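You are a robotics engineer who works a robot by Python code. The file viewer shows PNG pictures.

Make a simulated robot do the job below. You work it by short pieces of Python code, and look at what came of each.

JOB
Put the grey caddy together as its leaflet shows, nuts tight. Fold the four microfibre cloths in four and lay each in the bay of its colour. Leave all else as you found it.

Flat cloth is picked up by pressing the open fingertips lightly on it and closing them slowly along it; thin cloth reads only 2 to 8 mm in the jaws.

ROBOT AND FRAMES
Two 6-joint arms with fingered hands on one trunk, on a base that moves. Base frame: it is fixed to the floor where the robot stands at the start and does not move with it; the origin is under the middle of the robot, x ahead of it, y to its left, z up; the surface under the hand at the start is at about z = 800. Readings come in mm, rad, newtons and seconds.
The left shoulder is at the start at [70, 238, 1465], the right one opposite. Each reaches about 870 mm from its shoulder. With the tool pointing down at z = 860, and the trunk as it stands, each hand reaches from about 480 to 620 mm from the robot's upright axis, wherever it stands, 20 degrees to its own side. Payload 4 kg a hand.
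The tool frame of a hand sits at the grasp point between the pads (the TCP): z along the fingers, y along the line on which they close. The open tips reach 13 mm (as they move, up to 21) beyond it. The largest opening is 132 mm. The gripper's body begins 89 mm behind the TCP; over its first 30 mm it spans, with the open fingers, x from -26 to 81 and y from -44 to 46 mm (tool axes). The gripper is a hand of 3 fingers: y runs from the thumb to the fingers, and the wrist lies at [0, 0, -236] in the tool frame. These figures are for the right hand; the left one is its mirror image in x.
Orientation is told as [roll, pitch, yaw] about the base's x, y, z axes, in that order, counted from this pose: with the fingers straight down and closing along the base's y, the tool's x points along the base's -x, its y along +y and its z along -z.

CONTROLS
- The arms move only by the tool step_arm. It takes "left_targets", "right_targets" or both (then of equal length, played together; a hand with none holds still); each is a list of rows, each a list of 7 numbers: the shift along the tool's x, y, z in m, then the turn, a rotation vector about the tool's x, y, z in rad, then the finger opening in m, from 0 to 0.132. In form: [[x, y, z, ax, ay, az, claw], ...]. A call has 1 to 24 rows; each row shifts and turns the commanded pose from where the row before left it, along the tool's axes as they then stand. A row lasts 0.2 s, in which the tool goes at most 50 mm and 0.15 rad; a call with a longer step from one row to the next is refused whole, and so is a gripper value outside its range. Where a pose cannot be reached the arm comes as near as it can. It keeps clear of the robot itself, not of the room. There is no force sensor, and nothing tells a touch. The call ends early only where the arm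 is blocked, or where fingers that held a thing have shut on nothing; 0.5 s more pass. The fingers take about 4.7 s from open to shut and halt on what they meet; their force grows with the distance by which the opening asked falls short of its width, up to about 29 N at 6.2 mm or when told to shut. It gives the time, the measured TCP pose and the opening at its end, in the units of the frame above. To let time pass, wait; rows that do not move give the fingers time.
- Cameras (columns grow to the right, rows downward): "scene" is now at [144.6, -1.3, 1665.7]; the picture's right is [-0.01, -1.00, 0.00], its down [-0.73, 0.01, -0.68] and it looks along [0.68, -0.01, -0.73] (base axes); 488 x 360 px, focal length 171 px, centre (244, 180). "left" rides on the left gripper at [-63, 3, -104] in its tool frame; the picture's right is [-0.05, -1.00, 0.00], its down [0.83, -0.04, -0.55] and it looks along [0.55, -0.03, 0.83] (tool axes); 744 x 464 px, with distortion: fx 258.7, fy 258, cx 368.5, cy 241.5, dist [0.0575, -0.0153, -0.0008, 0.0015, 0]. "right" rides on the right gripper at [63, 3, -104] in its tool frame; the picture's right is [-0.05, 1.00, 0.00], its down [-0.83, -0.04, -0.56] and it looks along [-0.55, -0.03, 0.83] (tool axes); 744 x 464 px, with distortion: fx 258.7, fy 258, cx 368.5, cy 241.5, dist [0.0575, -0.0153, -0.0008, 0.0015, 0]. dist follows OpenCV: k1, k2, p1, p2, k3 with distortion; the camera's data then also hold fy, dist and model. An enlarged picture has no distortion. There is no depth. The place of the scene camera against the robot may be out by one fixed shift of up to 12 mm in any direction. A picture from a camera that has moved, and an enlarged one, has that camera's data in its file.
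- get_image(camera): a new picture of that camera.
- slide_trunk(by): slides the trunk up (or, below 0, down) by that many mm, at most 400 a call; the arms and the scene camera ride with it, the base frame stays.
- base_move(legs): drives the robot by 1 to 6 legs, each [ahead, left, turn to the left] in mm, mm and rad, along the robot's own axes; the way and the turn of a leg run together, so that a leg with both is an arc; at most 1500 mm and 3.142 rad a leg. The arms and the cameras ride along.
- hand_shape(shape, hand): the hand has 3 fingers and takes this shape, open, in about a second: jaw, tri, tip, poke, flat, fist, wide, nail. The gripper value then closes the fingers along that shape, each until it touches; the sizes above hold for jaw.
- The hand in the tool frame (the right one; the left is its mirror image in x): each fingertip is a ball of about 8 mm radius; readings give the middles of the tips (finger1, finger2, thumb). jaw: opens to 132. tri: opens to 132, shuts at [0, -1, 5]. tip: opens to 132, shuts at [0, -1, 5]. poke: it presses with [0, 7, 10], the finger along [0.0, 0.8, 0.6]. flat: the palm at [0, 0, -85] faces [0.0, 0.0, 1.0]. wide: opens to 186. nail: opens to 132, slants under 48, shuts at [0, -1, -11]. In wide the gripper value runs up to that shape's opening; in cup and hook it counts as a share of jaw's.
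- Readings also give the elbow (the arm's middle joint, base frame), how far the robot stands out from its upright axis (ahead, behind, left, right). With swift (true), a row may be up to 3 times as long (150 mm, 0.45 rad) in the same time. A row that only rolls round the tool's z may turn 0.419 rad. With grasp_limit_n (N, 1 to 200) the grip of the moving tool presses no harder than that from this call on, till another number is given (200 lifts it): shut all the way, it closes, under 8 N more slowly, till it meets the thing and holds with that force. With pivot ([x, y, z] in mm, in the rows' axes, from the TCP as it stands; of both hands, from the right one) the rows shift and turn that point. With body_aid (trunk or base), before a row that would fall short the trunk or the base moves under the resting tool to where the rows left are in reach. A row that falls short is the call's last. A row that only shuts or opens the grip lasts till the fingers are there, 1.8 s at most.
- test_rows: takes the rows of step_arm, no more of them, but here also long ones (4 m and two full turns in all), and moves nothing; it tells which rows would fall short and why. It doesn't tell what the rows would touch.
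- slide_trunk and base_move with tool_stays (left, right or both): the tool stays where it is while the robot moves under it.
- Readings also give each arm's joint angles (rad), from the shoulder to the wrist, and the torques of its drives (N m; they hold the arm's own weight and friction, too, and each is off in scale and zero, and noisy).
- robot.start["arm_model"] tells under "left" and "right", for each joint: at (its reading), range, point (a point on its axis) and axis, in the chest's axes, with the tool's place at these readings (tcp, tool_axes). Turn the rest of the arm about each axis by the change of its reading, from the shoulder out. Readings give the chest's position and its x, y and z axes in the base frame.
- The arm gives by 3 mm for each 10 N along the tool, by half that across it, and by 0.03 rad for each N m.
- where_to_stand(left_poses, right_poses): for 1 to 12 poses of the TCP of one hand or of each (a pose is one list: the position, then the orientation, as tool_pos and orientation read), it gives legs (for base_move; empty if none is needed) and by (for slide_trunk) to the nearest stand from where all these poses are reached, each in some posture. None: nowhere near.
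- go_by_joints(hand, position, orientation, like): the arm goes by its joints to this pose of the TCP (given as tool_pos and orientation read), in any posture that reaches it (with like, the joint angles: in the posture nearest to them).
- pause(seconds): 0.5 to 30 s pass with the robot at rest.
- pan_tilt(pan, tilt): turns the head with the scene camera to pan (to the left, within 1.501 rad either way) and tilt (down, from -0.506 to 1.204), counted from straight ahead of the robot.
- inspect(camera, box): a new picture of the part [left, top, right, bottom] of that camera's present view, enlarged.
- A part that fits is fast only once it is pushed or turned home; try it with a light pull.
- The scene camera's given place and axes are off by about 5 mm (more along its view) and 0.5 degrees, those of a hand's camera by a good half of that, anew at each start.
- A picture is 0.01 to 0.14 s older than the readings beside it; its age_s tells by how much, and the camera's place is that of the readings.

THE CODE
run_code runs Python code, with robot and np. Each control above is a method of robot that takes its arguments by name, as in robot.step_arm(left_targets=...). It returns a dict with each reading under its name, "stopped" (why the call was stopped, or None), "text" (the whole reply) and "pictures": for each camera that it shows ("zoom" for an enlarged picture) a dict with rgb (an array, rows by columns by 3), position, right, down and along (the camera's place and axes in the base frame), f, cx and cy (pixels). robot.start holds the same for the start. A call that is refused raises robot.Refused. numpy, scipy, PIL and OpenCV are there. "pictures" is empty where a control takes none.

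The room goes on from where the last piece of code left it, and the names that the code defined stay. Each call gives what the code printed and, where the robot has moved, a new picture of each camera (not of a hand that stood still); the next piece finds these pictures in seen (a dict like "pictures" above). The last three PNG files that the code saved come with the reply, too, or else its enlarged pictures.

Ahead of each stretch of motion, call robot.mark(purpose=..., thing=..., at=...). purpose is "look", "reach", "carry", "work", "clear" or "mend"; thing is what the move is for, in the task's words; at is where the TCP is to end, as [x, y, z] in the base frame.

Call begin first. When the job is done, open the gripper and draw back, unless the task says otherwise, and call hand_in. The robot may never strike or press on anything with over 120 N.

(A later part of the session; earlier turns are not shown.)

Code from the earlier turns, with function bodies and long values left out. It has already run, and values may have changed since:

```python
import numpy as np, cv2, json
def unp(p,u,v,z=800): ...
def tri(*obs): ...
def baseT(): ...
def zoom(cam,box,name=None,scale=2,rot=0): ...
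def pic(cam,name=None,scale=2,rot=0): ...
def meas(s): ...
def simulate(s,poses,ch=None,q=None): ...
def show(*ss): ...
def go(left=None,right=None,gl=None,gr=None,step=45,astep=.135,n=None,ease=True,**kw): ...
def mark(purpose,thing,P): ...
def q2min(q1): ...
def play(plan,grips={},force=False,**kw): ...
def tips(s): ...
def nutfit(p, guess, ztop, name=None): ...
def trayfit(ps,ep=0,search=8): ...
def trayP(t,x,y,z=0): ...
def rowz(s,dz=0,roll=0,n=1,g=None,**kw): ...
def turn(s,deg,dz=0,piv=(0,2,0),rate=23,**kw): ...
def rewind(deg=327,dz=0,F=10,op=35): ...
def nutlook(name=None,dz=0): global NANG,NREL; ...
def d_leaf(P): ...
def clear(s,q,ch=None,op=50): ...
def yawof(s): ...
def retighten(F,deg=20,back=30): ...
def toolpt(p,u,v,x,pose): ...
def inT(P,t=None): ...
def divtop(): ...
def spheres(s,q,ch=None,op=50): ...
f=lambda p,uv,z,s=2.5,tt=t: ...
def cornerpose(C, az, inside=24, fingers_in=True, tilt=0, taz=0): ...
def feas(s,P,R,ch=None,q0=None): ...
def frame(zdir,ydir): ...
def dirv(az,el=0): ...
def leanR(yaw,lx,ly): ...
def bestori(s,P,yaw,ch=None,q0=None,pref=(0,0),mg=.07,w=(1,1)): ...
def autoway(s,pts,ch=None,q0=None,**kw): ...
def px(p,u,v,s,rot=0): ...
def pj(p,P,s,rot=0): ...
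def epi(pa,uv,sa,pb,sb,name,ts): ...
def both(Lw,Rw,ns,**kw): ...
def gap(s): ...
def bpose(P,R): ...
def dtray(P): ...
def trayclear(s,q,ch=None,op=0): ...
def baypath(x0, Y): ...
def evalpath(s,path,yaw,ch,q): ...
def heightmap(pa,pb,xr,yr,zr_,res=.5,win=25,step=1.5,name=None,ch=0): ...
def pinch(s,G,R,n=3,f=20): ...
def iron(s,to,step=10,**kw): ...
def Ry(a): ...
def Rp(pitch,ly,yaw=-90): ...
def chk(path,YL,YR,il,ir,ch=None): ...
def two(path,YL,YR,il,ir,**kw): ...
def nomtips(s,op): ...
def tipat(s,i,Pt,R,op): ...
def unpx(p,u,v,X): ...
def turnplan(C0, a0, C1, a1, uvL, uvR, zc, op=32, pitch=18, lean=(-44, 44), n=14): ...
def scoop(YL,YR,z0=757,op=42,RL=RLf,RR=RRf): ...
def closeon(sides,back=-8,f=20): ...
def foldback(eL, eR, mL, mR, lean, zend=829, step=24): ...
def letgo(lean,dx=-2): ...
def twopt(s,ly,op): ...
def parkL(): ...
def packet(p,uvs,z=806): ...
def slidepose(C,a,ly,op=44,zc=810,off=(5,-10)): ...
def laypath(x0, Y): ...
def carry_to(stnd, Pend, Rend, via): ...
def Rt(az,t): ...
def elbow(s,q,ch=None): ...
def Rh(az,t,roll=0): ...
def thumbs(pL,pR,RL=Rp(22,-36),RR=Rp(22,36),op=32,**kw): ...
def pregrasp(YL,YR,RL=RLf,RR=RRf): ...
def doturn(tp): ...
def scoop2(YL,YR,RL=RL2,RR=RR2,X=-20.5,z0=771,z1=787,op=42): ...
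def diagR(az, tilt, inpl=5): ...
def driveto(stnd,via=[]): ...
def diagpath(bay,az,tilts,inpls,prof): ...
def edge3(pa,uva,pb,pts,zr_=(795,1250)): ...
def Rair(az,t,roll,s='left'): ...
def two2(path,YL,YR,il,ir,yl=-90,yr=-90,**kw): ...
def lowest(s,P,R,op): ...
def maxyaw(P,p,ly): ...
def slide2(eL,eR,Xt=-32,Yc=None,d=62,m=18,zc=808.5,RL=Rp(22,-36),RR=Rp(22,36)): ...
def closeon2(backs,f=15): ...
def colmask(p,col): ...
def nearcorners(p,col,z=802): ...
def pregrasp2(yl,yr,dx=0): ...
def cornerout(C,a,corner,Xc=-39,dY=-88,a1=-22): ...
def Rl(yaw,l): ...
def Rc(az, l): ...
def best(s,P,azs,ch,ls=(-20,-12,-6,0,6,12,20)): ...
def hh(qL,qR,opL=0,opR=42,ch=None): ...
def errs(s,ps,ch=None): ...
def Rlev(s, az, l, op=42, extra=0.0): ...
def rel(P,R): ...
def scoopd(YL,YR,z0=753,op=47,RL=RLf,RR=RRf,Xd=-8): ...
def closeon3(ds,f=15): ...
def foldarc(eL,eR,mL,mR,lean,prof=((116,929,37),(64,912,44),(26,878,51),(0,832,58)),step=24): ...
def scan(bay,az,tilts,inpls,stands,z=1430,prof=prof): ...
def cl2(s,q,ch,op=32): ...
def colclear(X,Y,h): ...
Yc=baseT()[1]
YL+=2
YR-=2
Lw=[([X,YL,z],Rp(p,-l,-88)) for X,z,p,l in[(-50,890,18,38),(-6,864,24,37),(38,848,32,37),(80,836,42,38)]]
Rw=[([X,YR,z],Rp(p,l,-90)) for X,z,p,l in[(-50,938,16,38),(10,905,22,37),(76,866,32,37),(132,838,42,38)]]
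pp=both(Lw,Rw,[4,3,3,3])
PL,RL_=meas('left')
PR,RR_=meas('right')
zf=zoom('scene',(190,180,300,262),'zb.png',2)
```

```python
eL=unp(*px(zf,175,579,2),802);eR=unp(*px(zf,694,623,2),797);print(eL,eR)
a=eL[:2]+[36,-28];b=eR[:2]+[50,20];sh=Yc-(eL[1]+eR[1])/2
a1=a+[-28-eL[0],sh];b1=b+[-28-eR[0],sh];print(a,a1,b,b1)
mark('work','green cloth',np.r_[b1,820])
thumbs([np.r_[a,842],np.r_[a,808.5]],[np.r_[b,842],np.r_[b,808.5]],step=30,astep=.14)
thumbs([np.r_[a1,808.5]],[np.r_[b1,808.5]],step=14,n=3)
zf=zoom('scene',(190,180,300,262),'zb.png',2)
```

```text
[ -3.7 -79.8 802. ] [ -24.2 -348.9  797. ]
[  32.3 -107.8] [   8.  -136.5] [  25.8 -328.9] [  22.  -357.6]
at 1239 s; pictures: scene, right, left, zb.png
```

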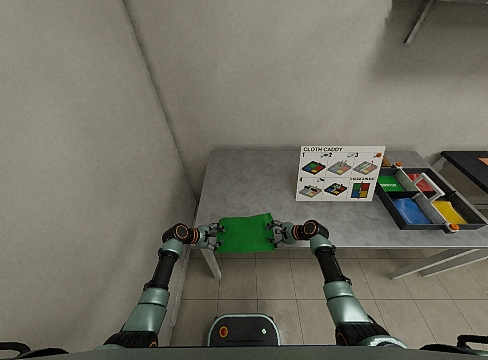

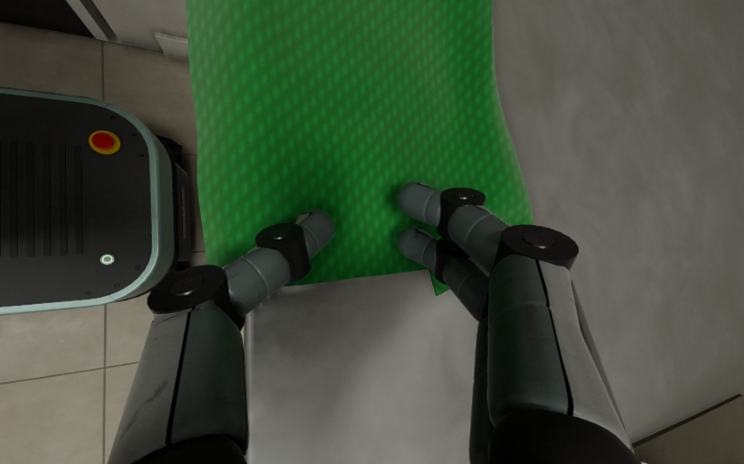

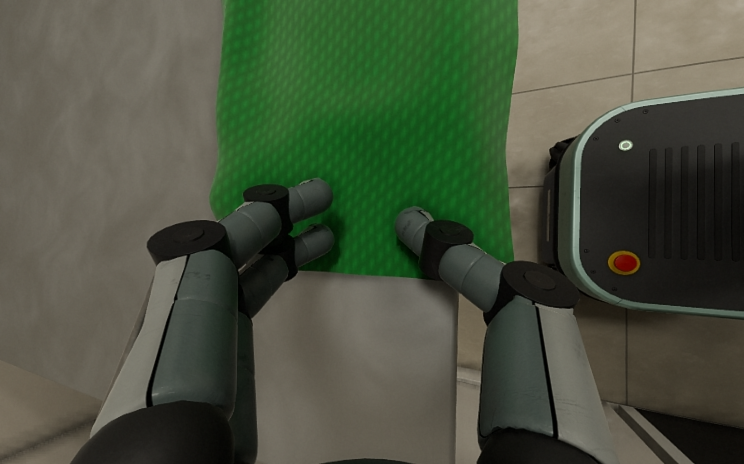

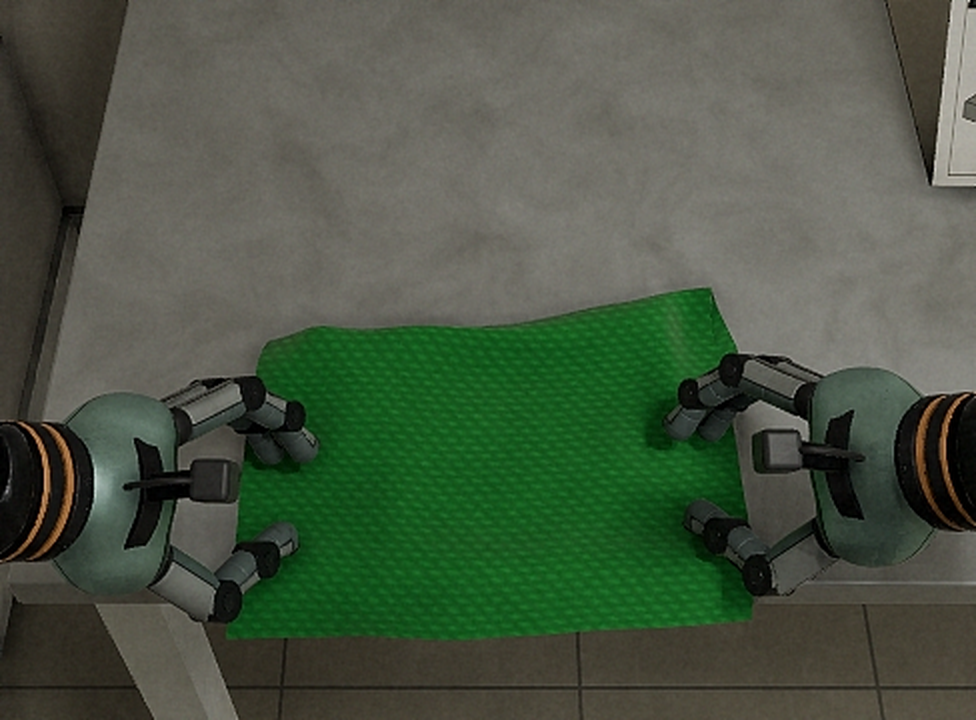

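```python
eL=unp(*px(zf,227,638,2),798);eR=unp(*px(zf,751,619,2),799);print(eL,eR)
PR,RR_=meas('right');dx=-28-eR[0]
if dx<-3: go(right=[(PR+[dx,0,-1],RR_)],n=1)
mark('reach','green cloth',[-66,eR[1]-32,800])
pregrasp(eL[1],eR[1])
zf=zoom('scene',(190,190,300,272),'zb.png',2);pl=pic('left');pr=pic('right')
```

```text
[ -33.3 -109.1  798. ] [ -23.8 -378.   799. ]
at 1242 s; pictures: scene, right, left, zb.png
```

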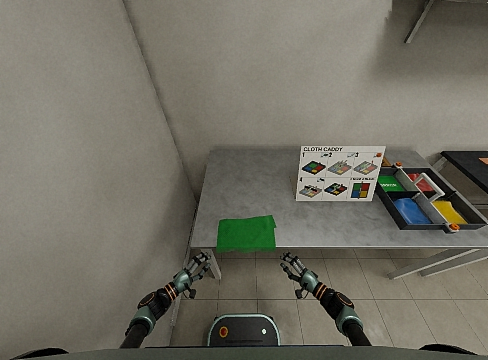

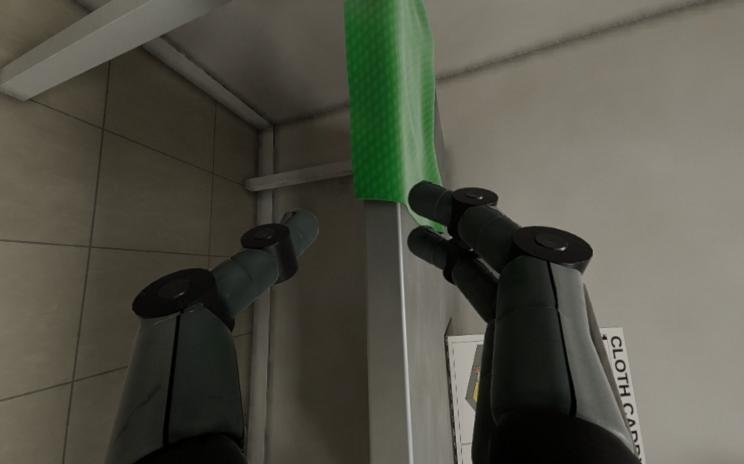

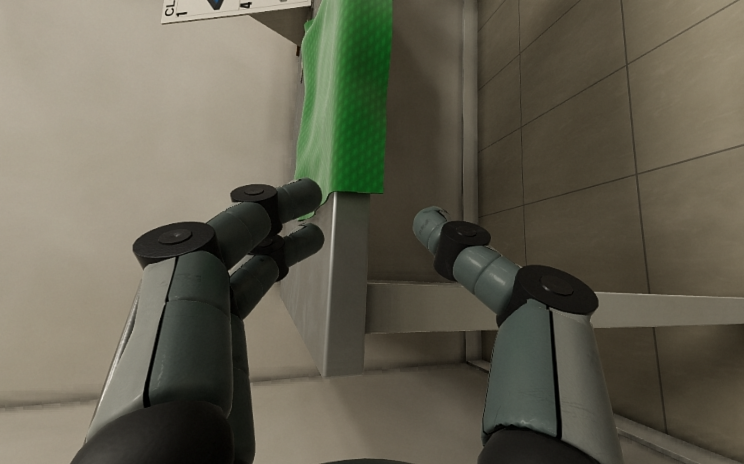

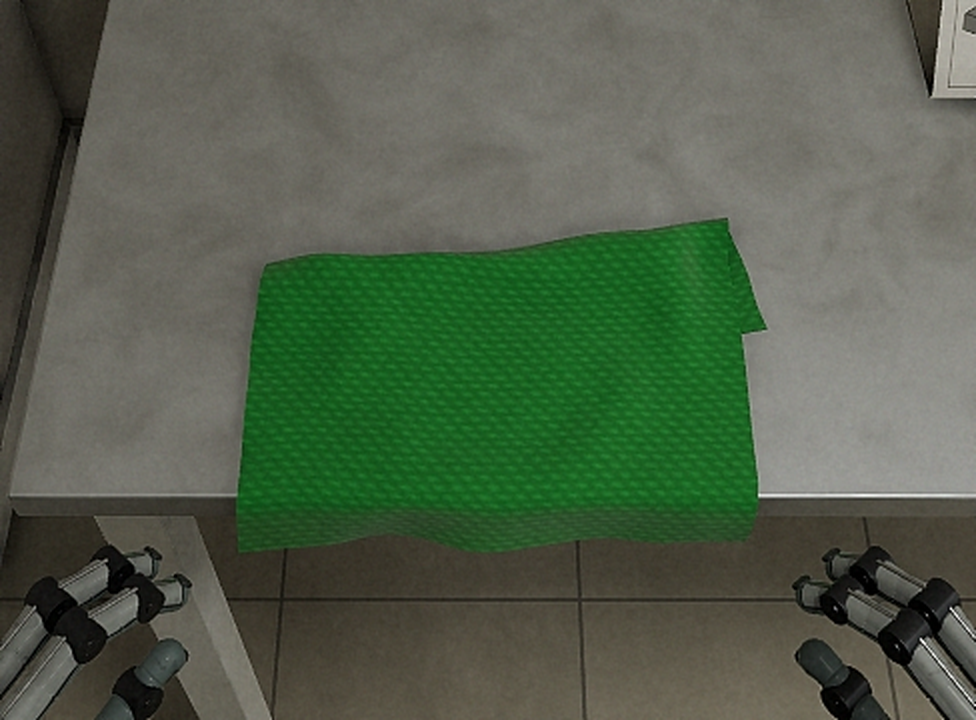

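```python
cL=tri((pl,383.5,193),px(zf,239,552,2));cR=tri((pr,354.5,198),px(zf,749,540,2));print(cL,cR)
yl=unpx(pl,340,192,-14)[1];yr=unpx(pr,395,201,-14)[1];print(yl,yr)
assert cL[1][0]<3 and cR[1][0]<3 and min(cL[0][2],cR[0][2])>763
mark('reach','green cloth',[-10,yr+14,815])
scoopd(min(yl,cL[0][1])-14,max(yr,cR[0][1])+15,z0=754)
zf=zoom('scene',(190,190,300,272),'zb.png',2);zl=zoom('left',(270,120,490,290),'zl.png',1.3);zr=zoom('right',(250,120,470,290),'zr.png',1.3)
```

```text
(array([ -23.9, -110.6,  769.8]), [0.9, 0.9]) (array([ -19.2, -380.5,  771.5]), [1.1, 1.1])
-109.1400265243065 -383.73330463593607
at 1244 s; pictures: scene, right, left, zb.png, zl.png, zr.png
```

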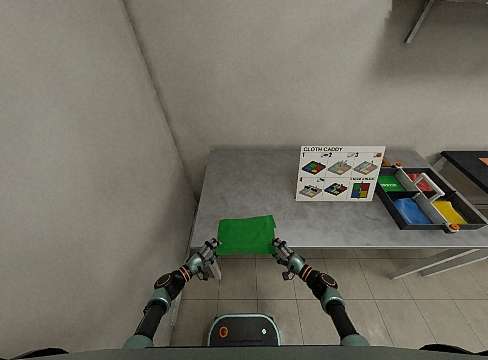

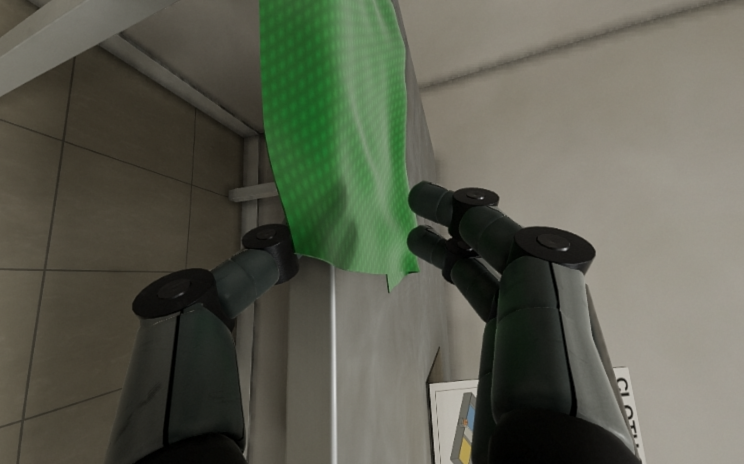

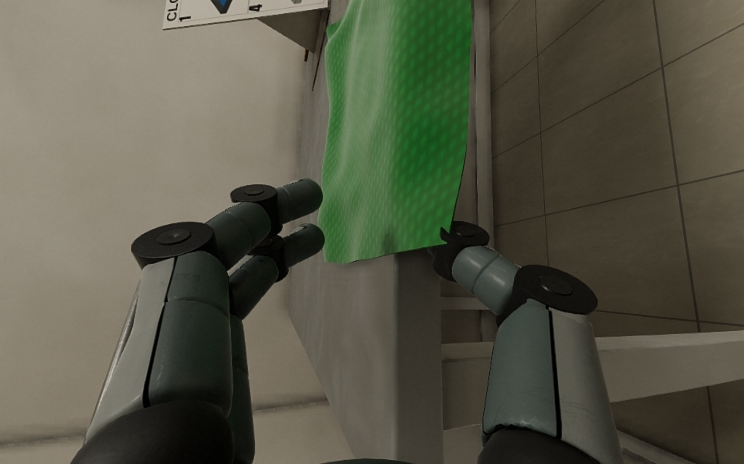

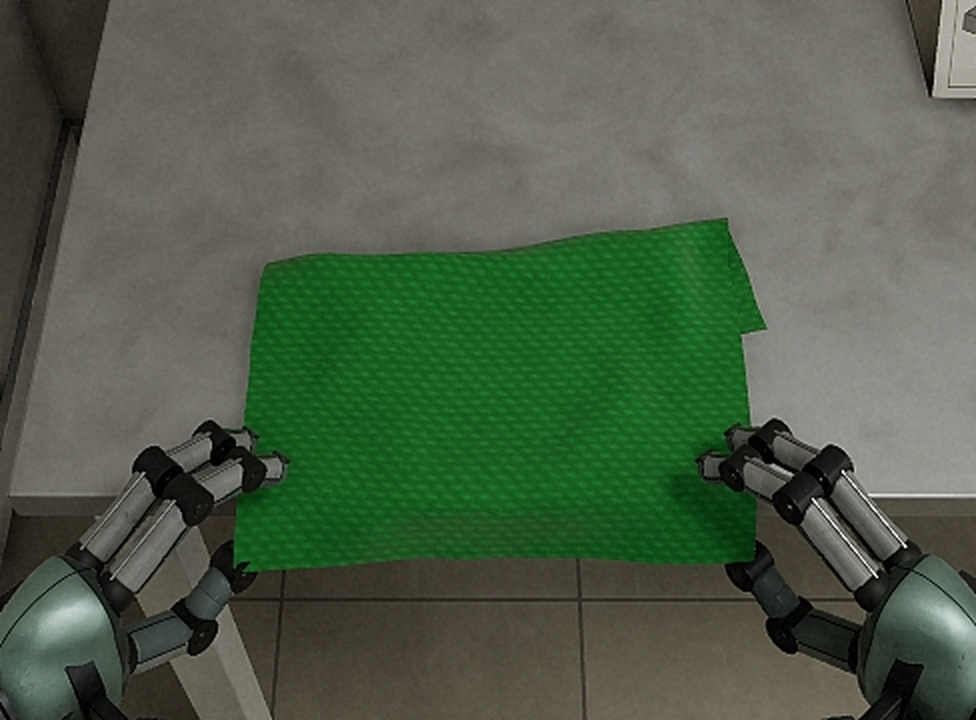

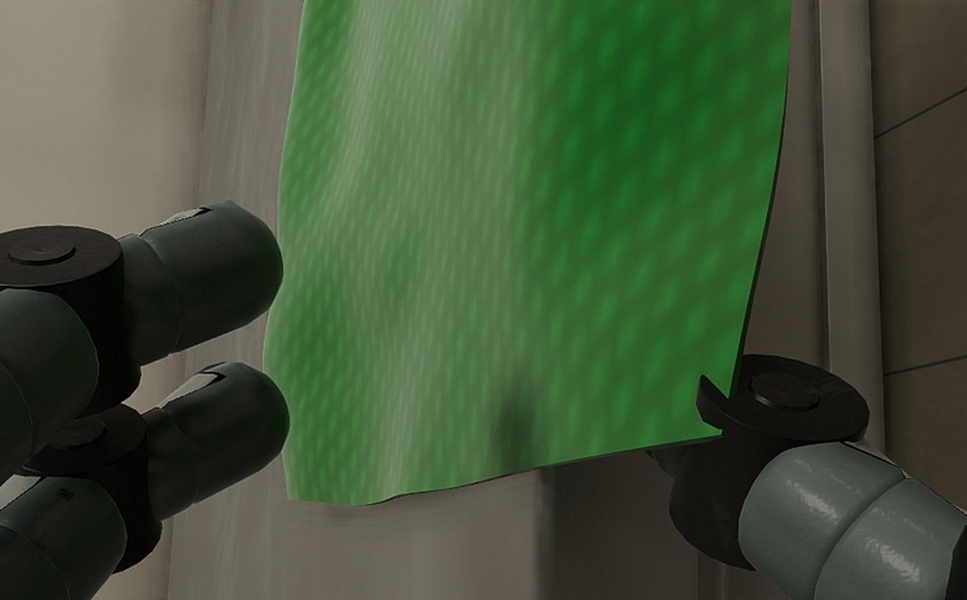

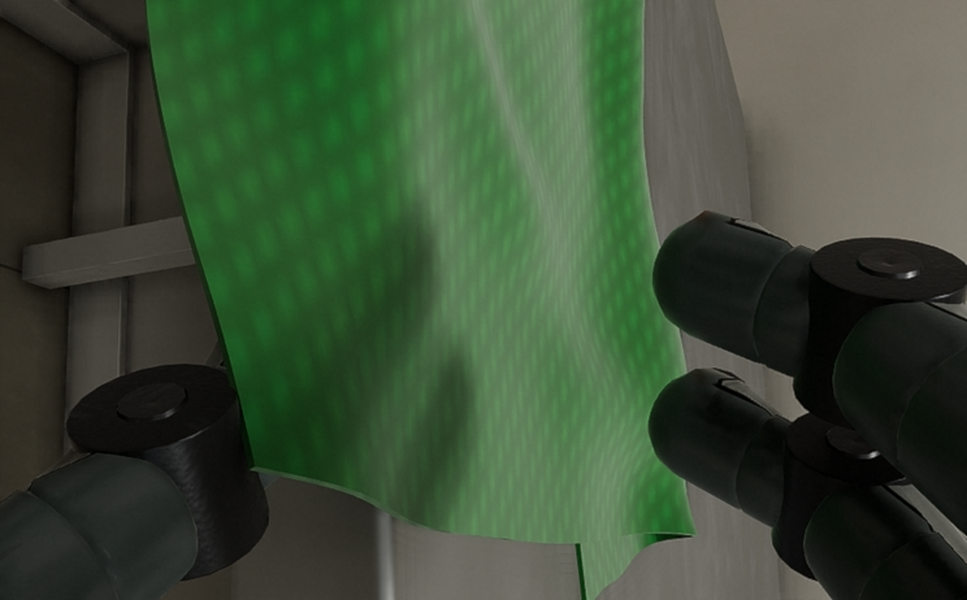

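```python
cL=tri(px(zl,722,434,1.3),px(zf,233,568,2));cR=tri(px(zr,252,468,1.3),px(zf,755,562,2));print(cL,cR)
PL,PR=meas('left')[0],meas('right')[0];print(PL,PR)
closeon3(dict(left=(cL[0][0]+19-PL[0],-1),right=(cR[0][0]+19-PR[0],1)));show()
zl=zoom('left',(300,150,460,290),'zl.png',1.3);zr=zoom('right',(280,150,440,290),'zr.png',1.3)
```

```text
(array([ -41. , -113. ,  795.5]), [0.1, 0.1]) (array([ -39.3, -378.2,  799.7]), [0.1, 0.1])
[ -14.7 -123.   818.3] [ -14.4 -367.2  819.3]
{'left': [16.3, 14.1, 9.4], 'right': [16.2, 16.5, 11.4]}
left [ -21.5 -124.   812.6] rpy [  76.2  -11.9 -131. ] grip 0.0 q [-0.24, 0.08, 1.16, 1.96, -0.83, -2.03]
right [ -19.8 -366.7  813.1] rpy [ 76.3  12.  -49. ] grip 0.0 q [-0.24, 0.11, 1.16, 2.0, -0.83, -2.04]
at 1247 s; pictures: scene, right, left, zl.png, zr.png
```

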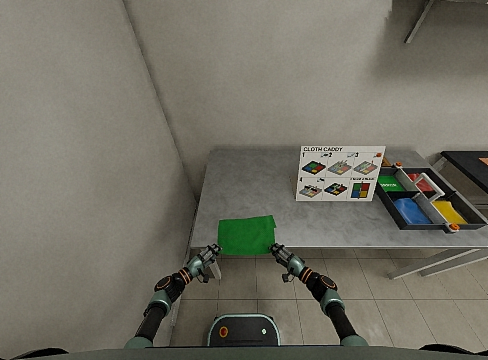

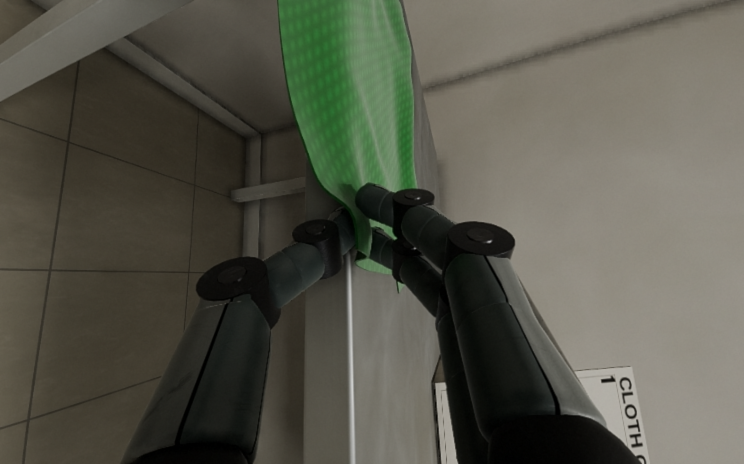

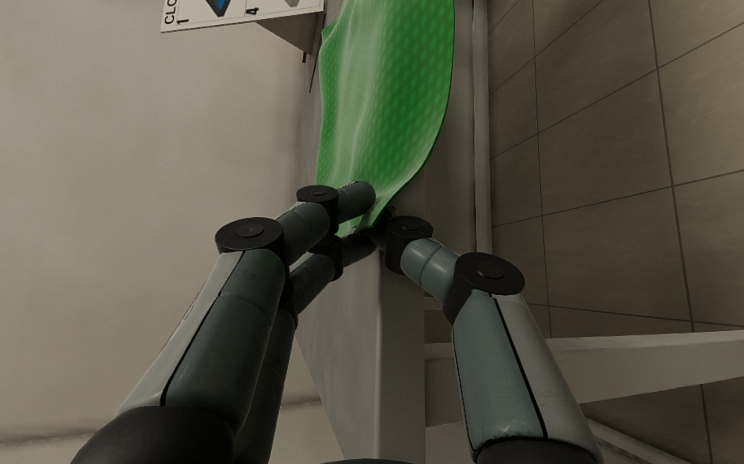

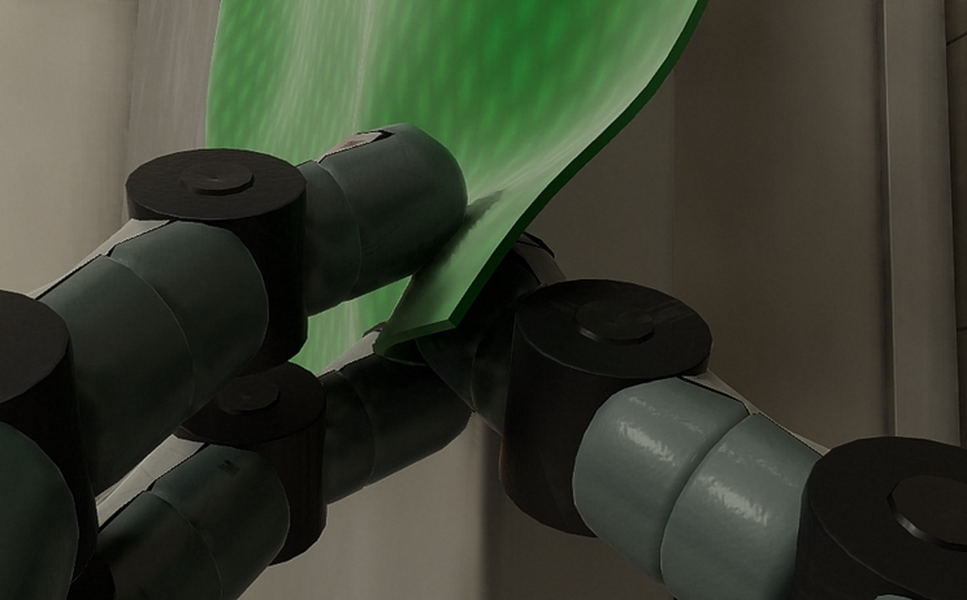

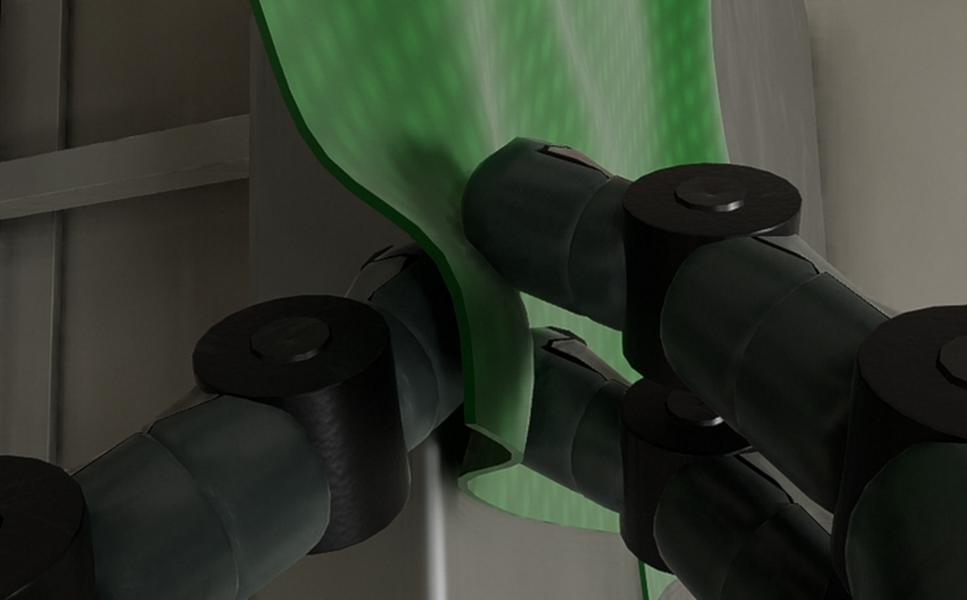

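```python
YL,YR=Yc+123.5,Yc-123.5
mark('work','green cloth',[-50,YR,1075])
two([(-10,880,58),(0,1000,35),(-10,1082,20),(-50,1072,15)],YL,YR,-42,42,step=32);print(gap('left'),gap('right'))
zf=zoom('scene',(190,200,300,300),'zb.png',2)
```

```text
[14.9 14.   7.6] [16.2 15.6 10.6]
at 1251 s; pictures: scene, right, left, zb.png
```

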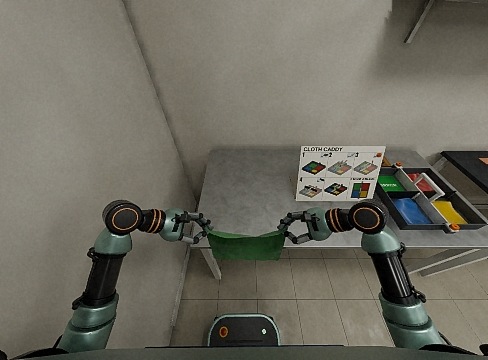

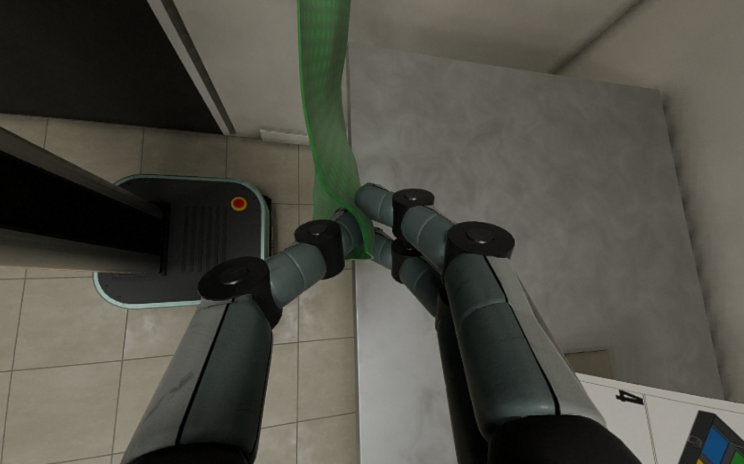

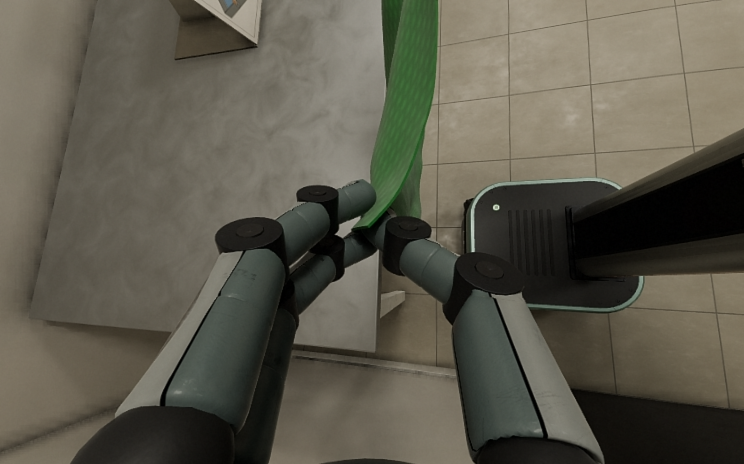

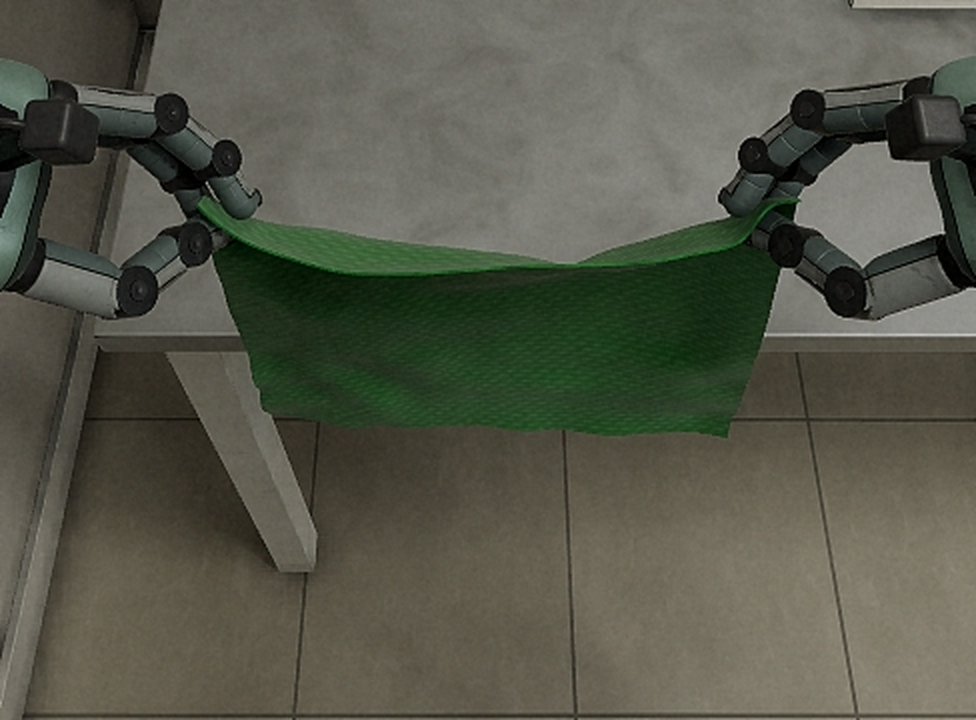

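```python
mark('work','green cloth',[190,YR,932])
two([(-55,1005,15),(0,985,15),(70,975,20),(130,958,25),(190,932,30)],YL,YR,-42,42,step=30);print(gap('left'),gap('right'))
zf=zoom('scene',(190,180,300,262),'zb.png',2);eL,eR=nearcorners(zf,'green');print(eL,eR,np.linalg.norm(eL-eR));show()
```

```text
[14.5 14.   7.2] [16.2 15.6 10.6]
[  41.9 -113.2  802. ] [  33.3 -382.4  802. ] 269.3419302839129
left [ 191.4 -120.1  930.6] rpy [  37.7  -35.6 -114.2] grip 0.0 q [0.43, 0.08, 1.11, 0.89, -1.2, -0.42]
right [ 190.9 -368.   931.2] rpy [ 37.8  35.7 -65.9] grip 0.0 q [0.42, 0.11, 1.13, 0.92, -1.2, -0.41]
at 1254 s; pictures: scene, right, left, zb.png
```

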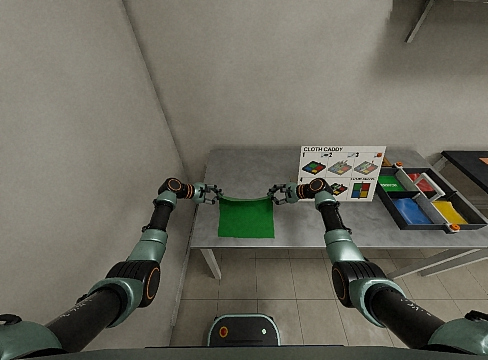

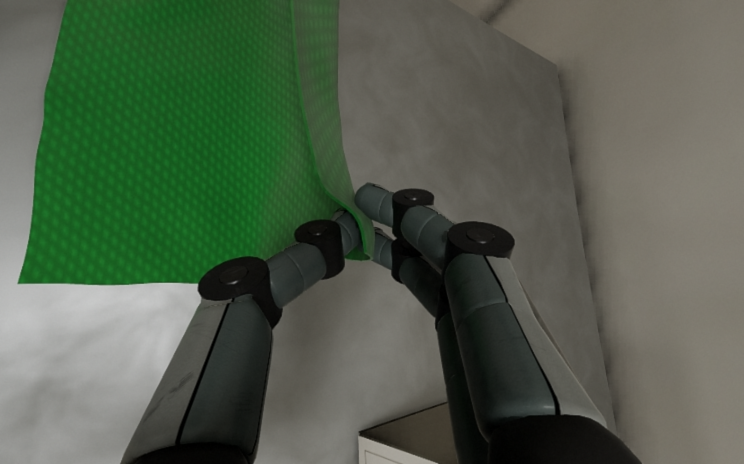

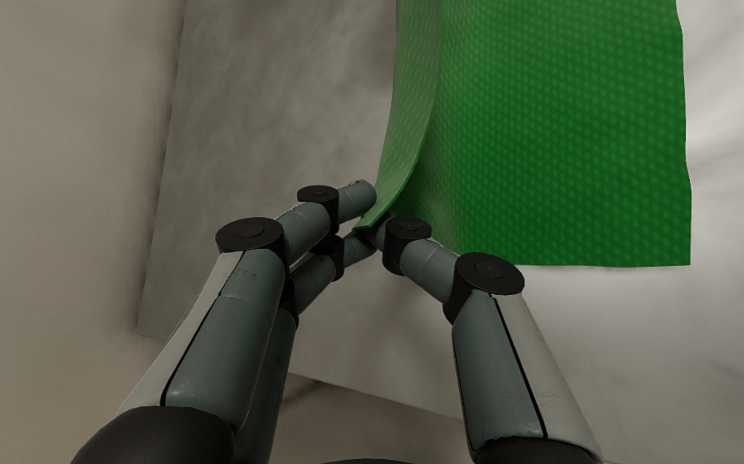

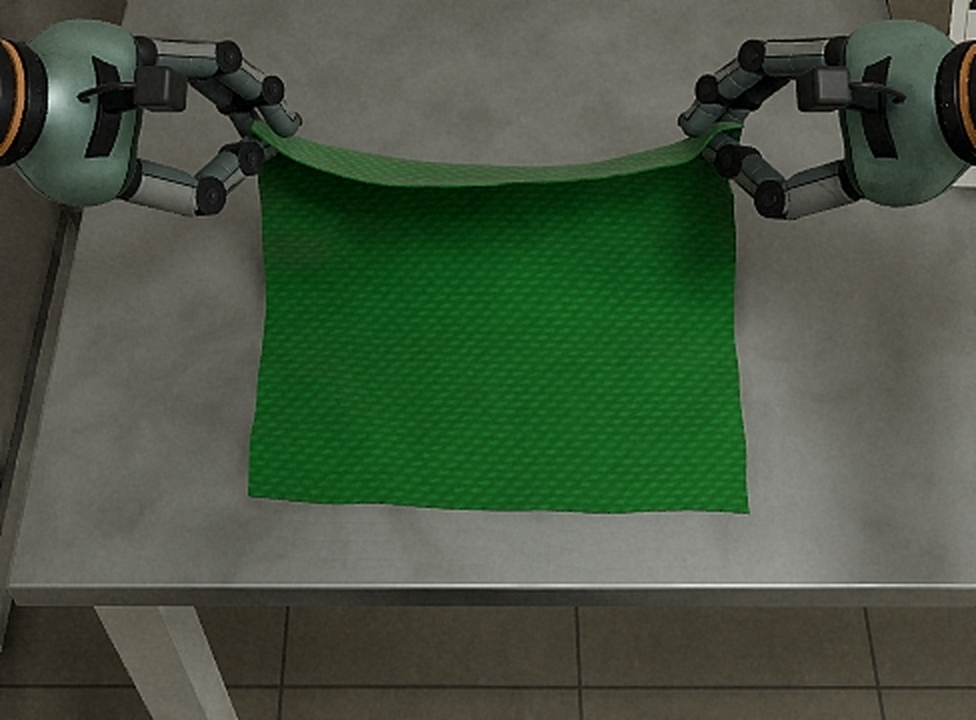

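```python
print(eL,eR,Yc)
zf=zoom('scene',(150,160,340,290),'zb.png',2)
```

```text
[  41.9 -113.2  802. ] [  33.3 -382.4  802. ] -243.00438295661806
at 1255 s; pictures: zb.png
```

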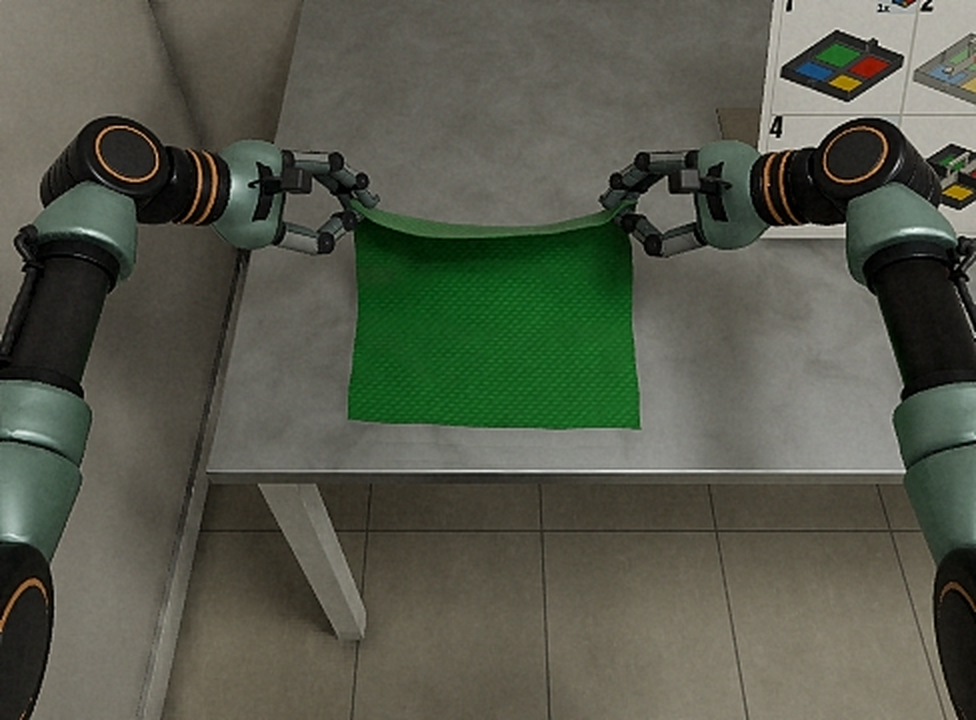

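```python
mark('work','green cloth, first fold',[eR[0]+24,eR[1]+11,831])
foldback(eL,eR,(24,10),(24,11),42,831)
zf=zoom('scene',(190,180,300,262),'zb.png',2)
```

```text
left [  65.9 -122.6  831.4] rpy [  65.   -20.7 -127.4] grip 0.0 q [-0.05, 0.08, 1.21, 1.48, -0.78, -1.36]
right [  57.4 -371.6  831.1] rpy [ 64.9  20.5 -52.9] grip 0.0 q [-0.09, 0.12, 1.24, 1.54, -0.77, -1.37]
[14.5 14.   7.2] [16.2 16.1 10.4]
at 1257 s; pictures: scene, right, left, zb.png
```

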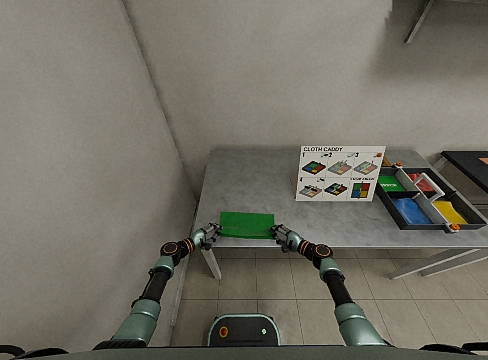

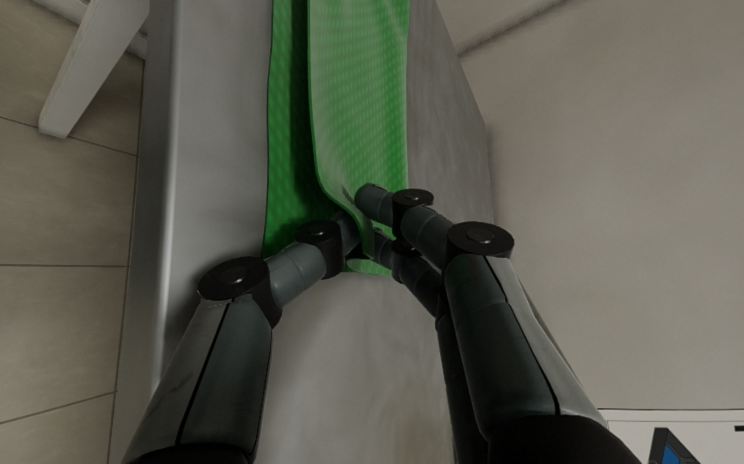

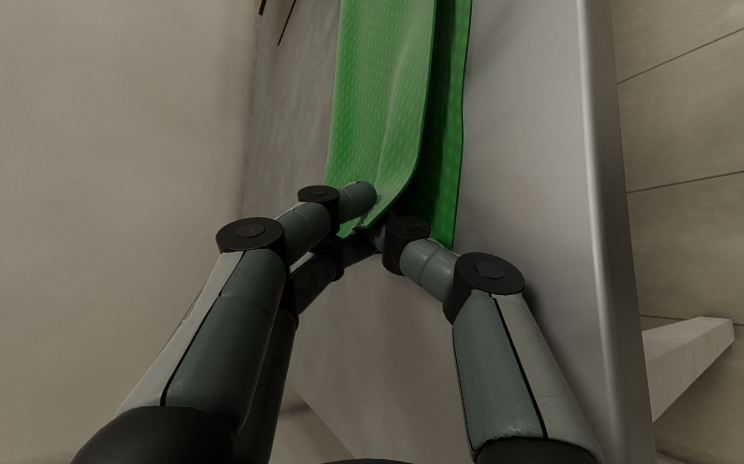

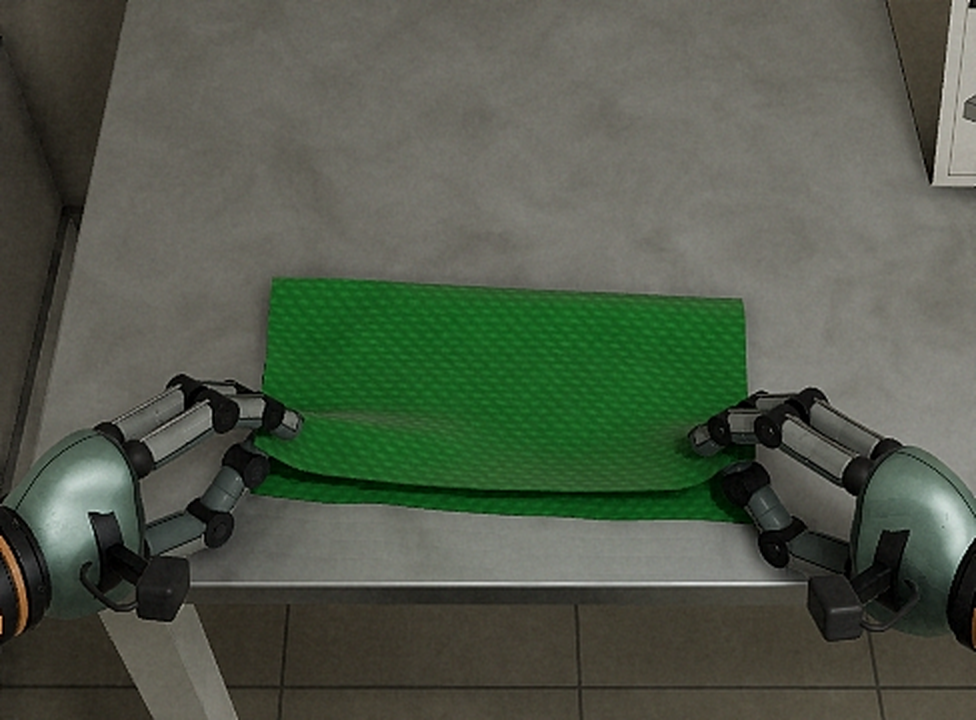

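```python
for uv,z in [((500,490),815),((500,490),825),((500,515),802),((500,288),810),((272,278),808),((742,298),808),((253,493),802),((750,522),802)]:
    print(uv,z,unp(*px(zf,*uv,2),z).round(1))
```

```text
(500, 490) 815 [  38.5 -249.4  815. ]
(500, 490) 825 [  34.2 -249.2  825. ]
(500, 515) 802 [  30.3 -249.5  802. ]
(500, 288) 810 [ 164.8 -250.6  810. ]
(272, 278) 808 [ 172.6 -114.7  808. ]
(742, 298) 808 [ 159.3 -393.5  808. ]
(253, 493) 802 [  42.4 -115.8  802. ]
(750, 522) 802 [  26.6 -383.1  802. ]
at 1257 s; pictures: none, as the robot has not moved
```

```python
mark('clear','green cloth',meas('right')[0]+[-15,-32,40])
letgo(42)
zf=zoom('scene',(190,180,300,262),'zb.png',2)
```

```text
at 1260 s; pictures: scene, right, left, zb.png
```

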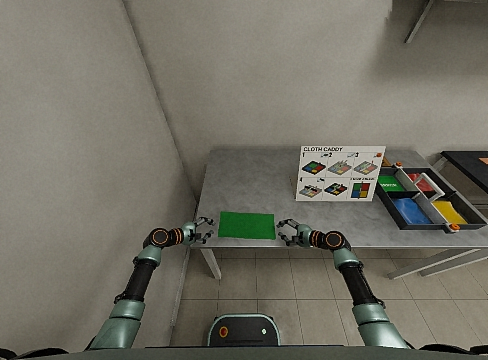

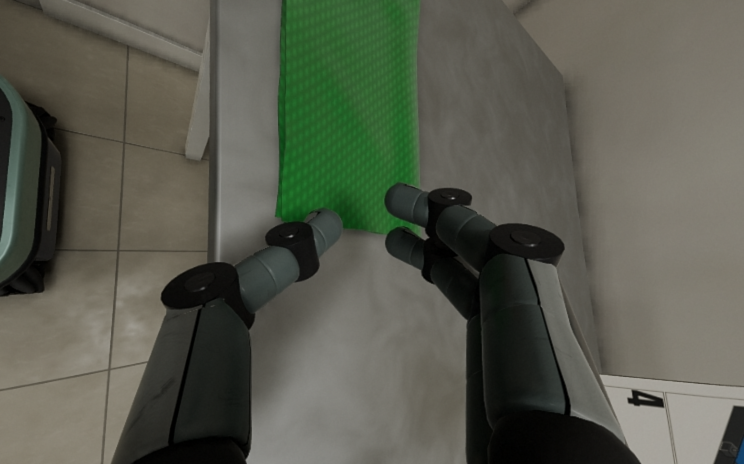

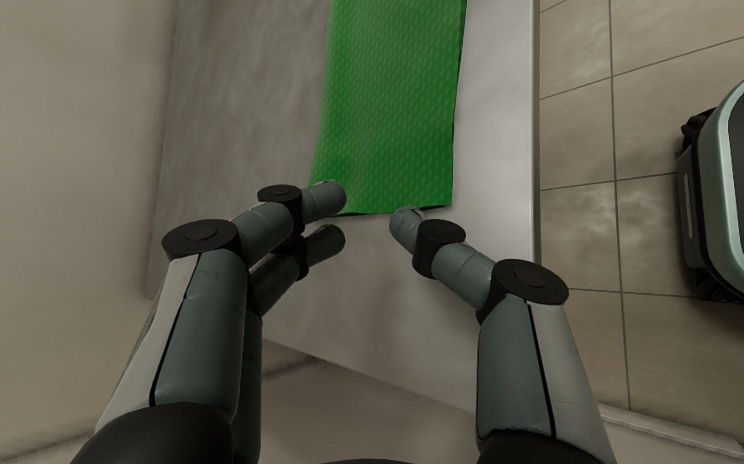

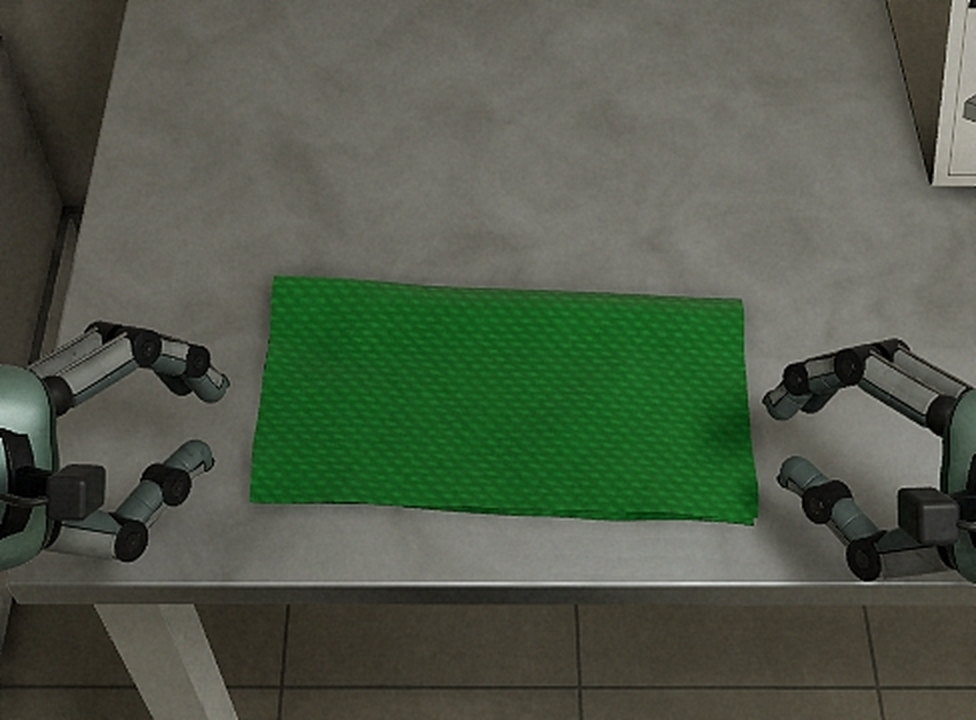

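```python
C,a,_=packet(zf,[(250,500),(756,522),(742,298),(274,276)],z=804)
tp=turnplan(C,a+90,[-31+135,baseT()[1]],180,(72,-38),(-58,40),811,lean=(-44,36),pitch=20)
for s in tp: print(s,simulate(s,tp[s])[:2], np.round(tp[s][0][0]),np.round(tp[s][-1][0]))
print(min(cl2(*tp['left'][k],*tp['right'][k]) if False else 0 for k in range(1)))
```

```text
[[37.0, -115.0], [26.0, -386.0], [162.0, -394.0], [176.0, -115.0]] centre [ 100.2 -252.7  804. ] angle -2.3 size 138 276
left (0.07697216596771805, 0.08094032883321303) [ 164. -180.  822.] [  55. -202.  822.]
right (0.08191711837961727, 0.1132974792400923) [  80. -311.  823.] [ 184. -285.  823.]
0
at 1260 s; pictures: none, as the robot has not moved
```

```python
mark('work','green cloth, turn for the second fold',tp['right'][-1][0])
doturn(tp);show()
zf=zoom('scene',(190,180,300,262),'zb.png',2)
```

```text
left [  53.8 -202.5  822.8] rpy [  26.6  -40.9 -108.5] grip 31.7 q [0.13, -0.08, 1.2, 0.77, -1.15, -0.42]
right [ 185.9 -287.1  823.6] rpy [ 24.3  33.5 -76.3] grip 31.5 q [0.64, -0.08, 0.5, 0.72, -0.91, -0.46]
at 1265 s; pictures: scene, right, left, zb.png
```

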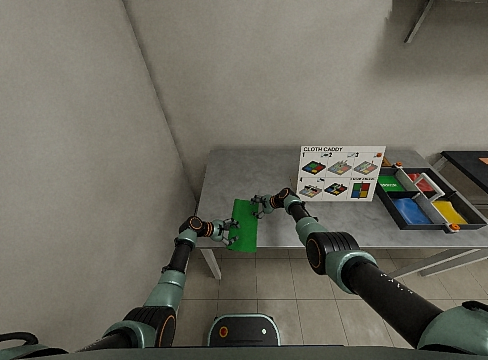

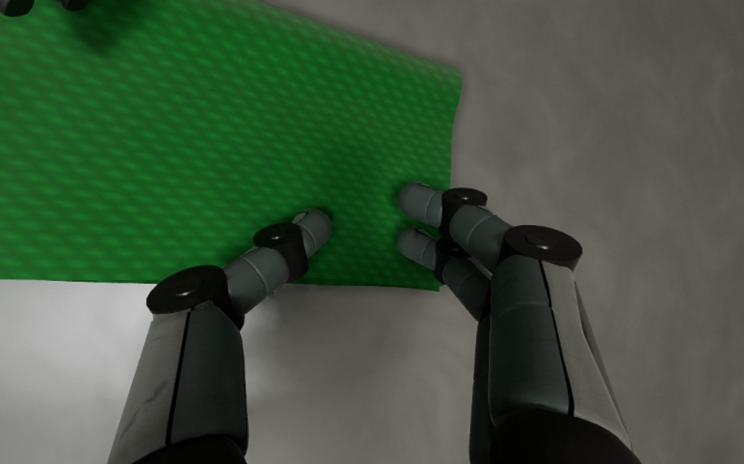

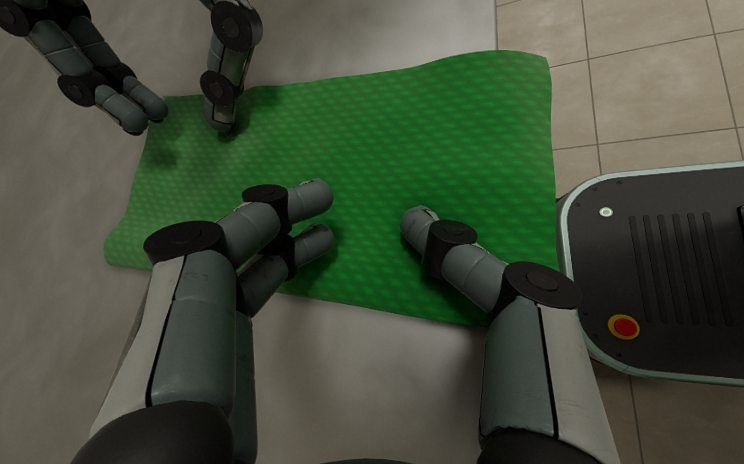

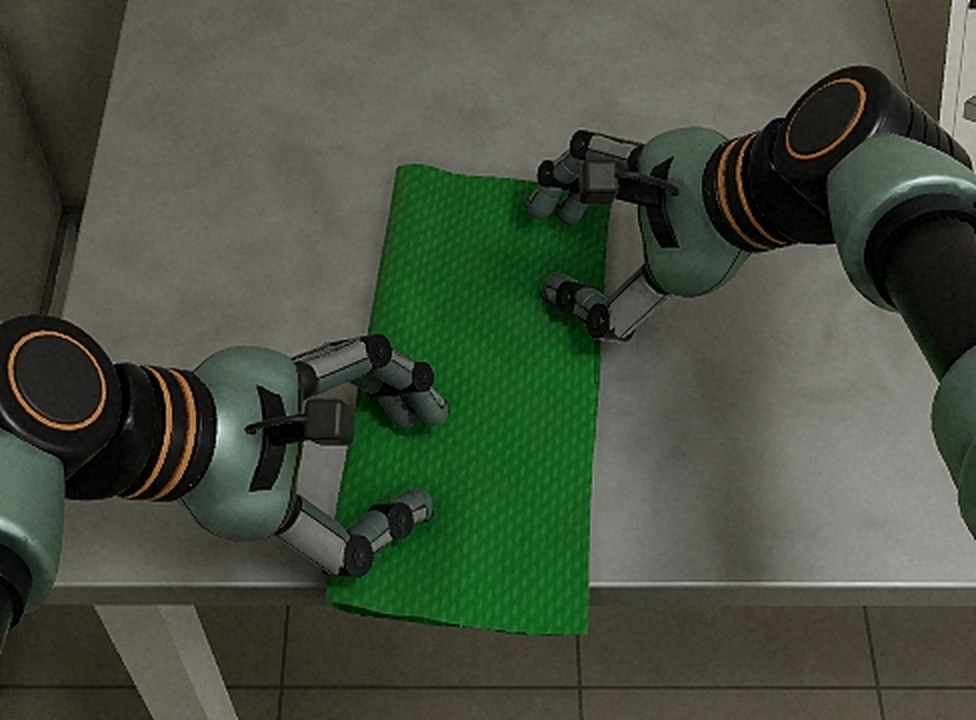

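```python
C2,a2,_=packet(zf,[(327,603),(587,634),(610,185),(399,164)],z=804)
print(unp(*px(zf,327,603,2),808).round(1),unp(*px(zf,587,634,2),800).round(1))
print(tips('left').round(1),tips('right').round(1))
```

```text
[[-17.0, -160.0], [-32.0, -293.0], [243.0, -321.0], [259.0, -187.0]] centre [ 113.  -240.3  804. ] angle -6.2 size 277 134
[ -18.4 -160.5  808. ] [ -31.  -293.5  800. ]
[[  74.8 -214.8  835.5]
 [  81.1 -197.6  819.6]
 [  31.5 -204.8  811.9]] [[ 207.8 -274.9  835.2]
 [ 212.1 -294.6  821.4]
 [ 164.8 -284.2  811.9]]
at 1265 s; pictures: none, as the robot has not moved
```

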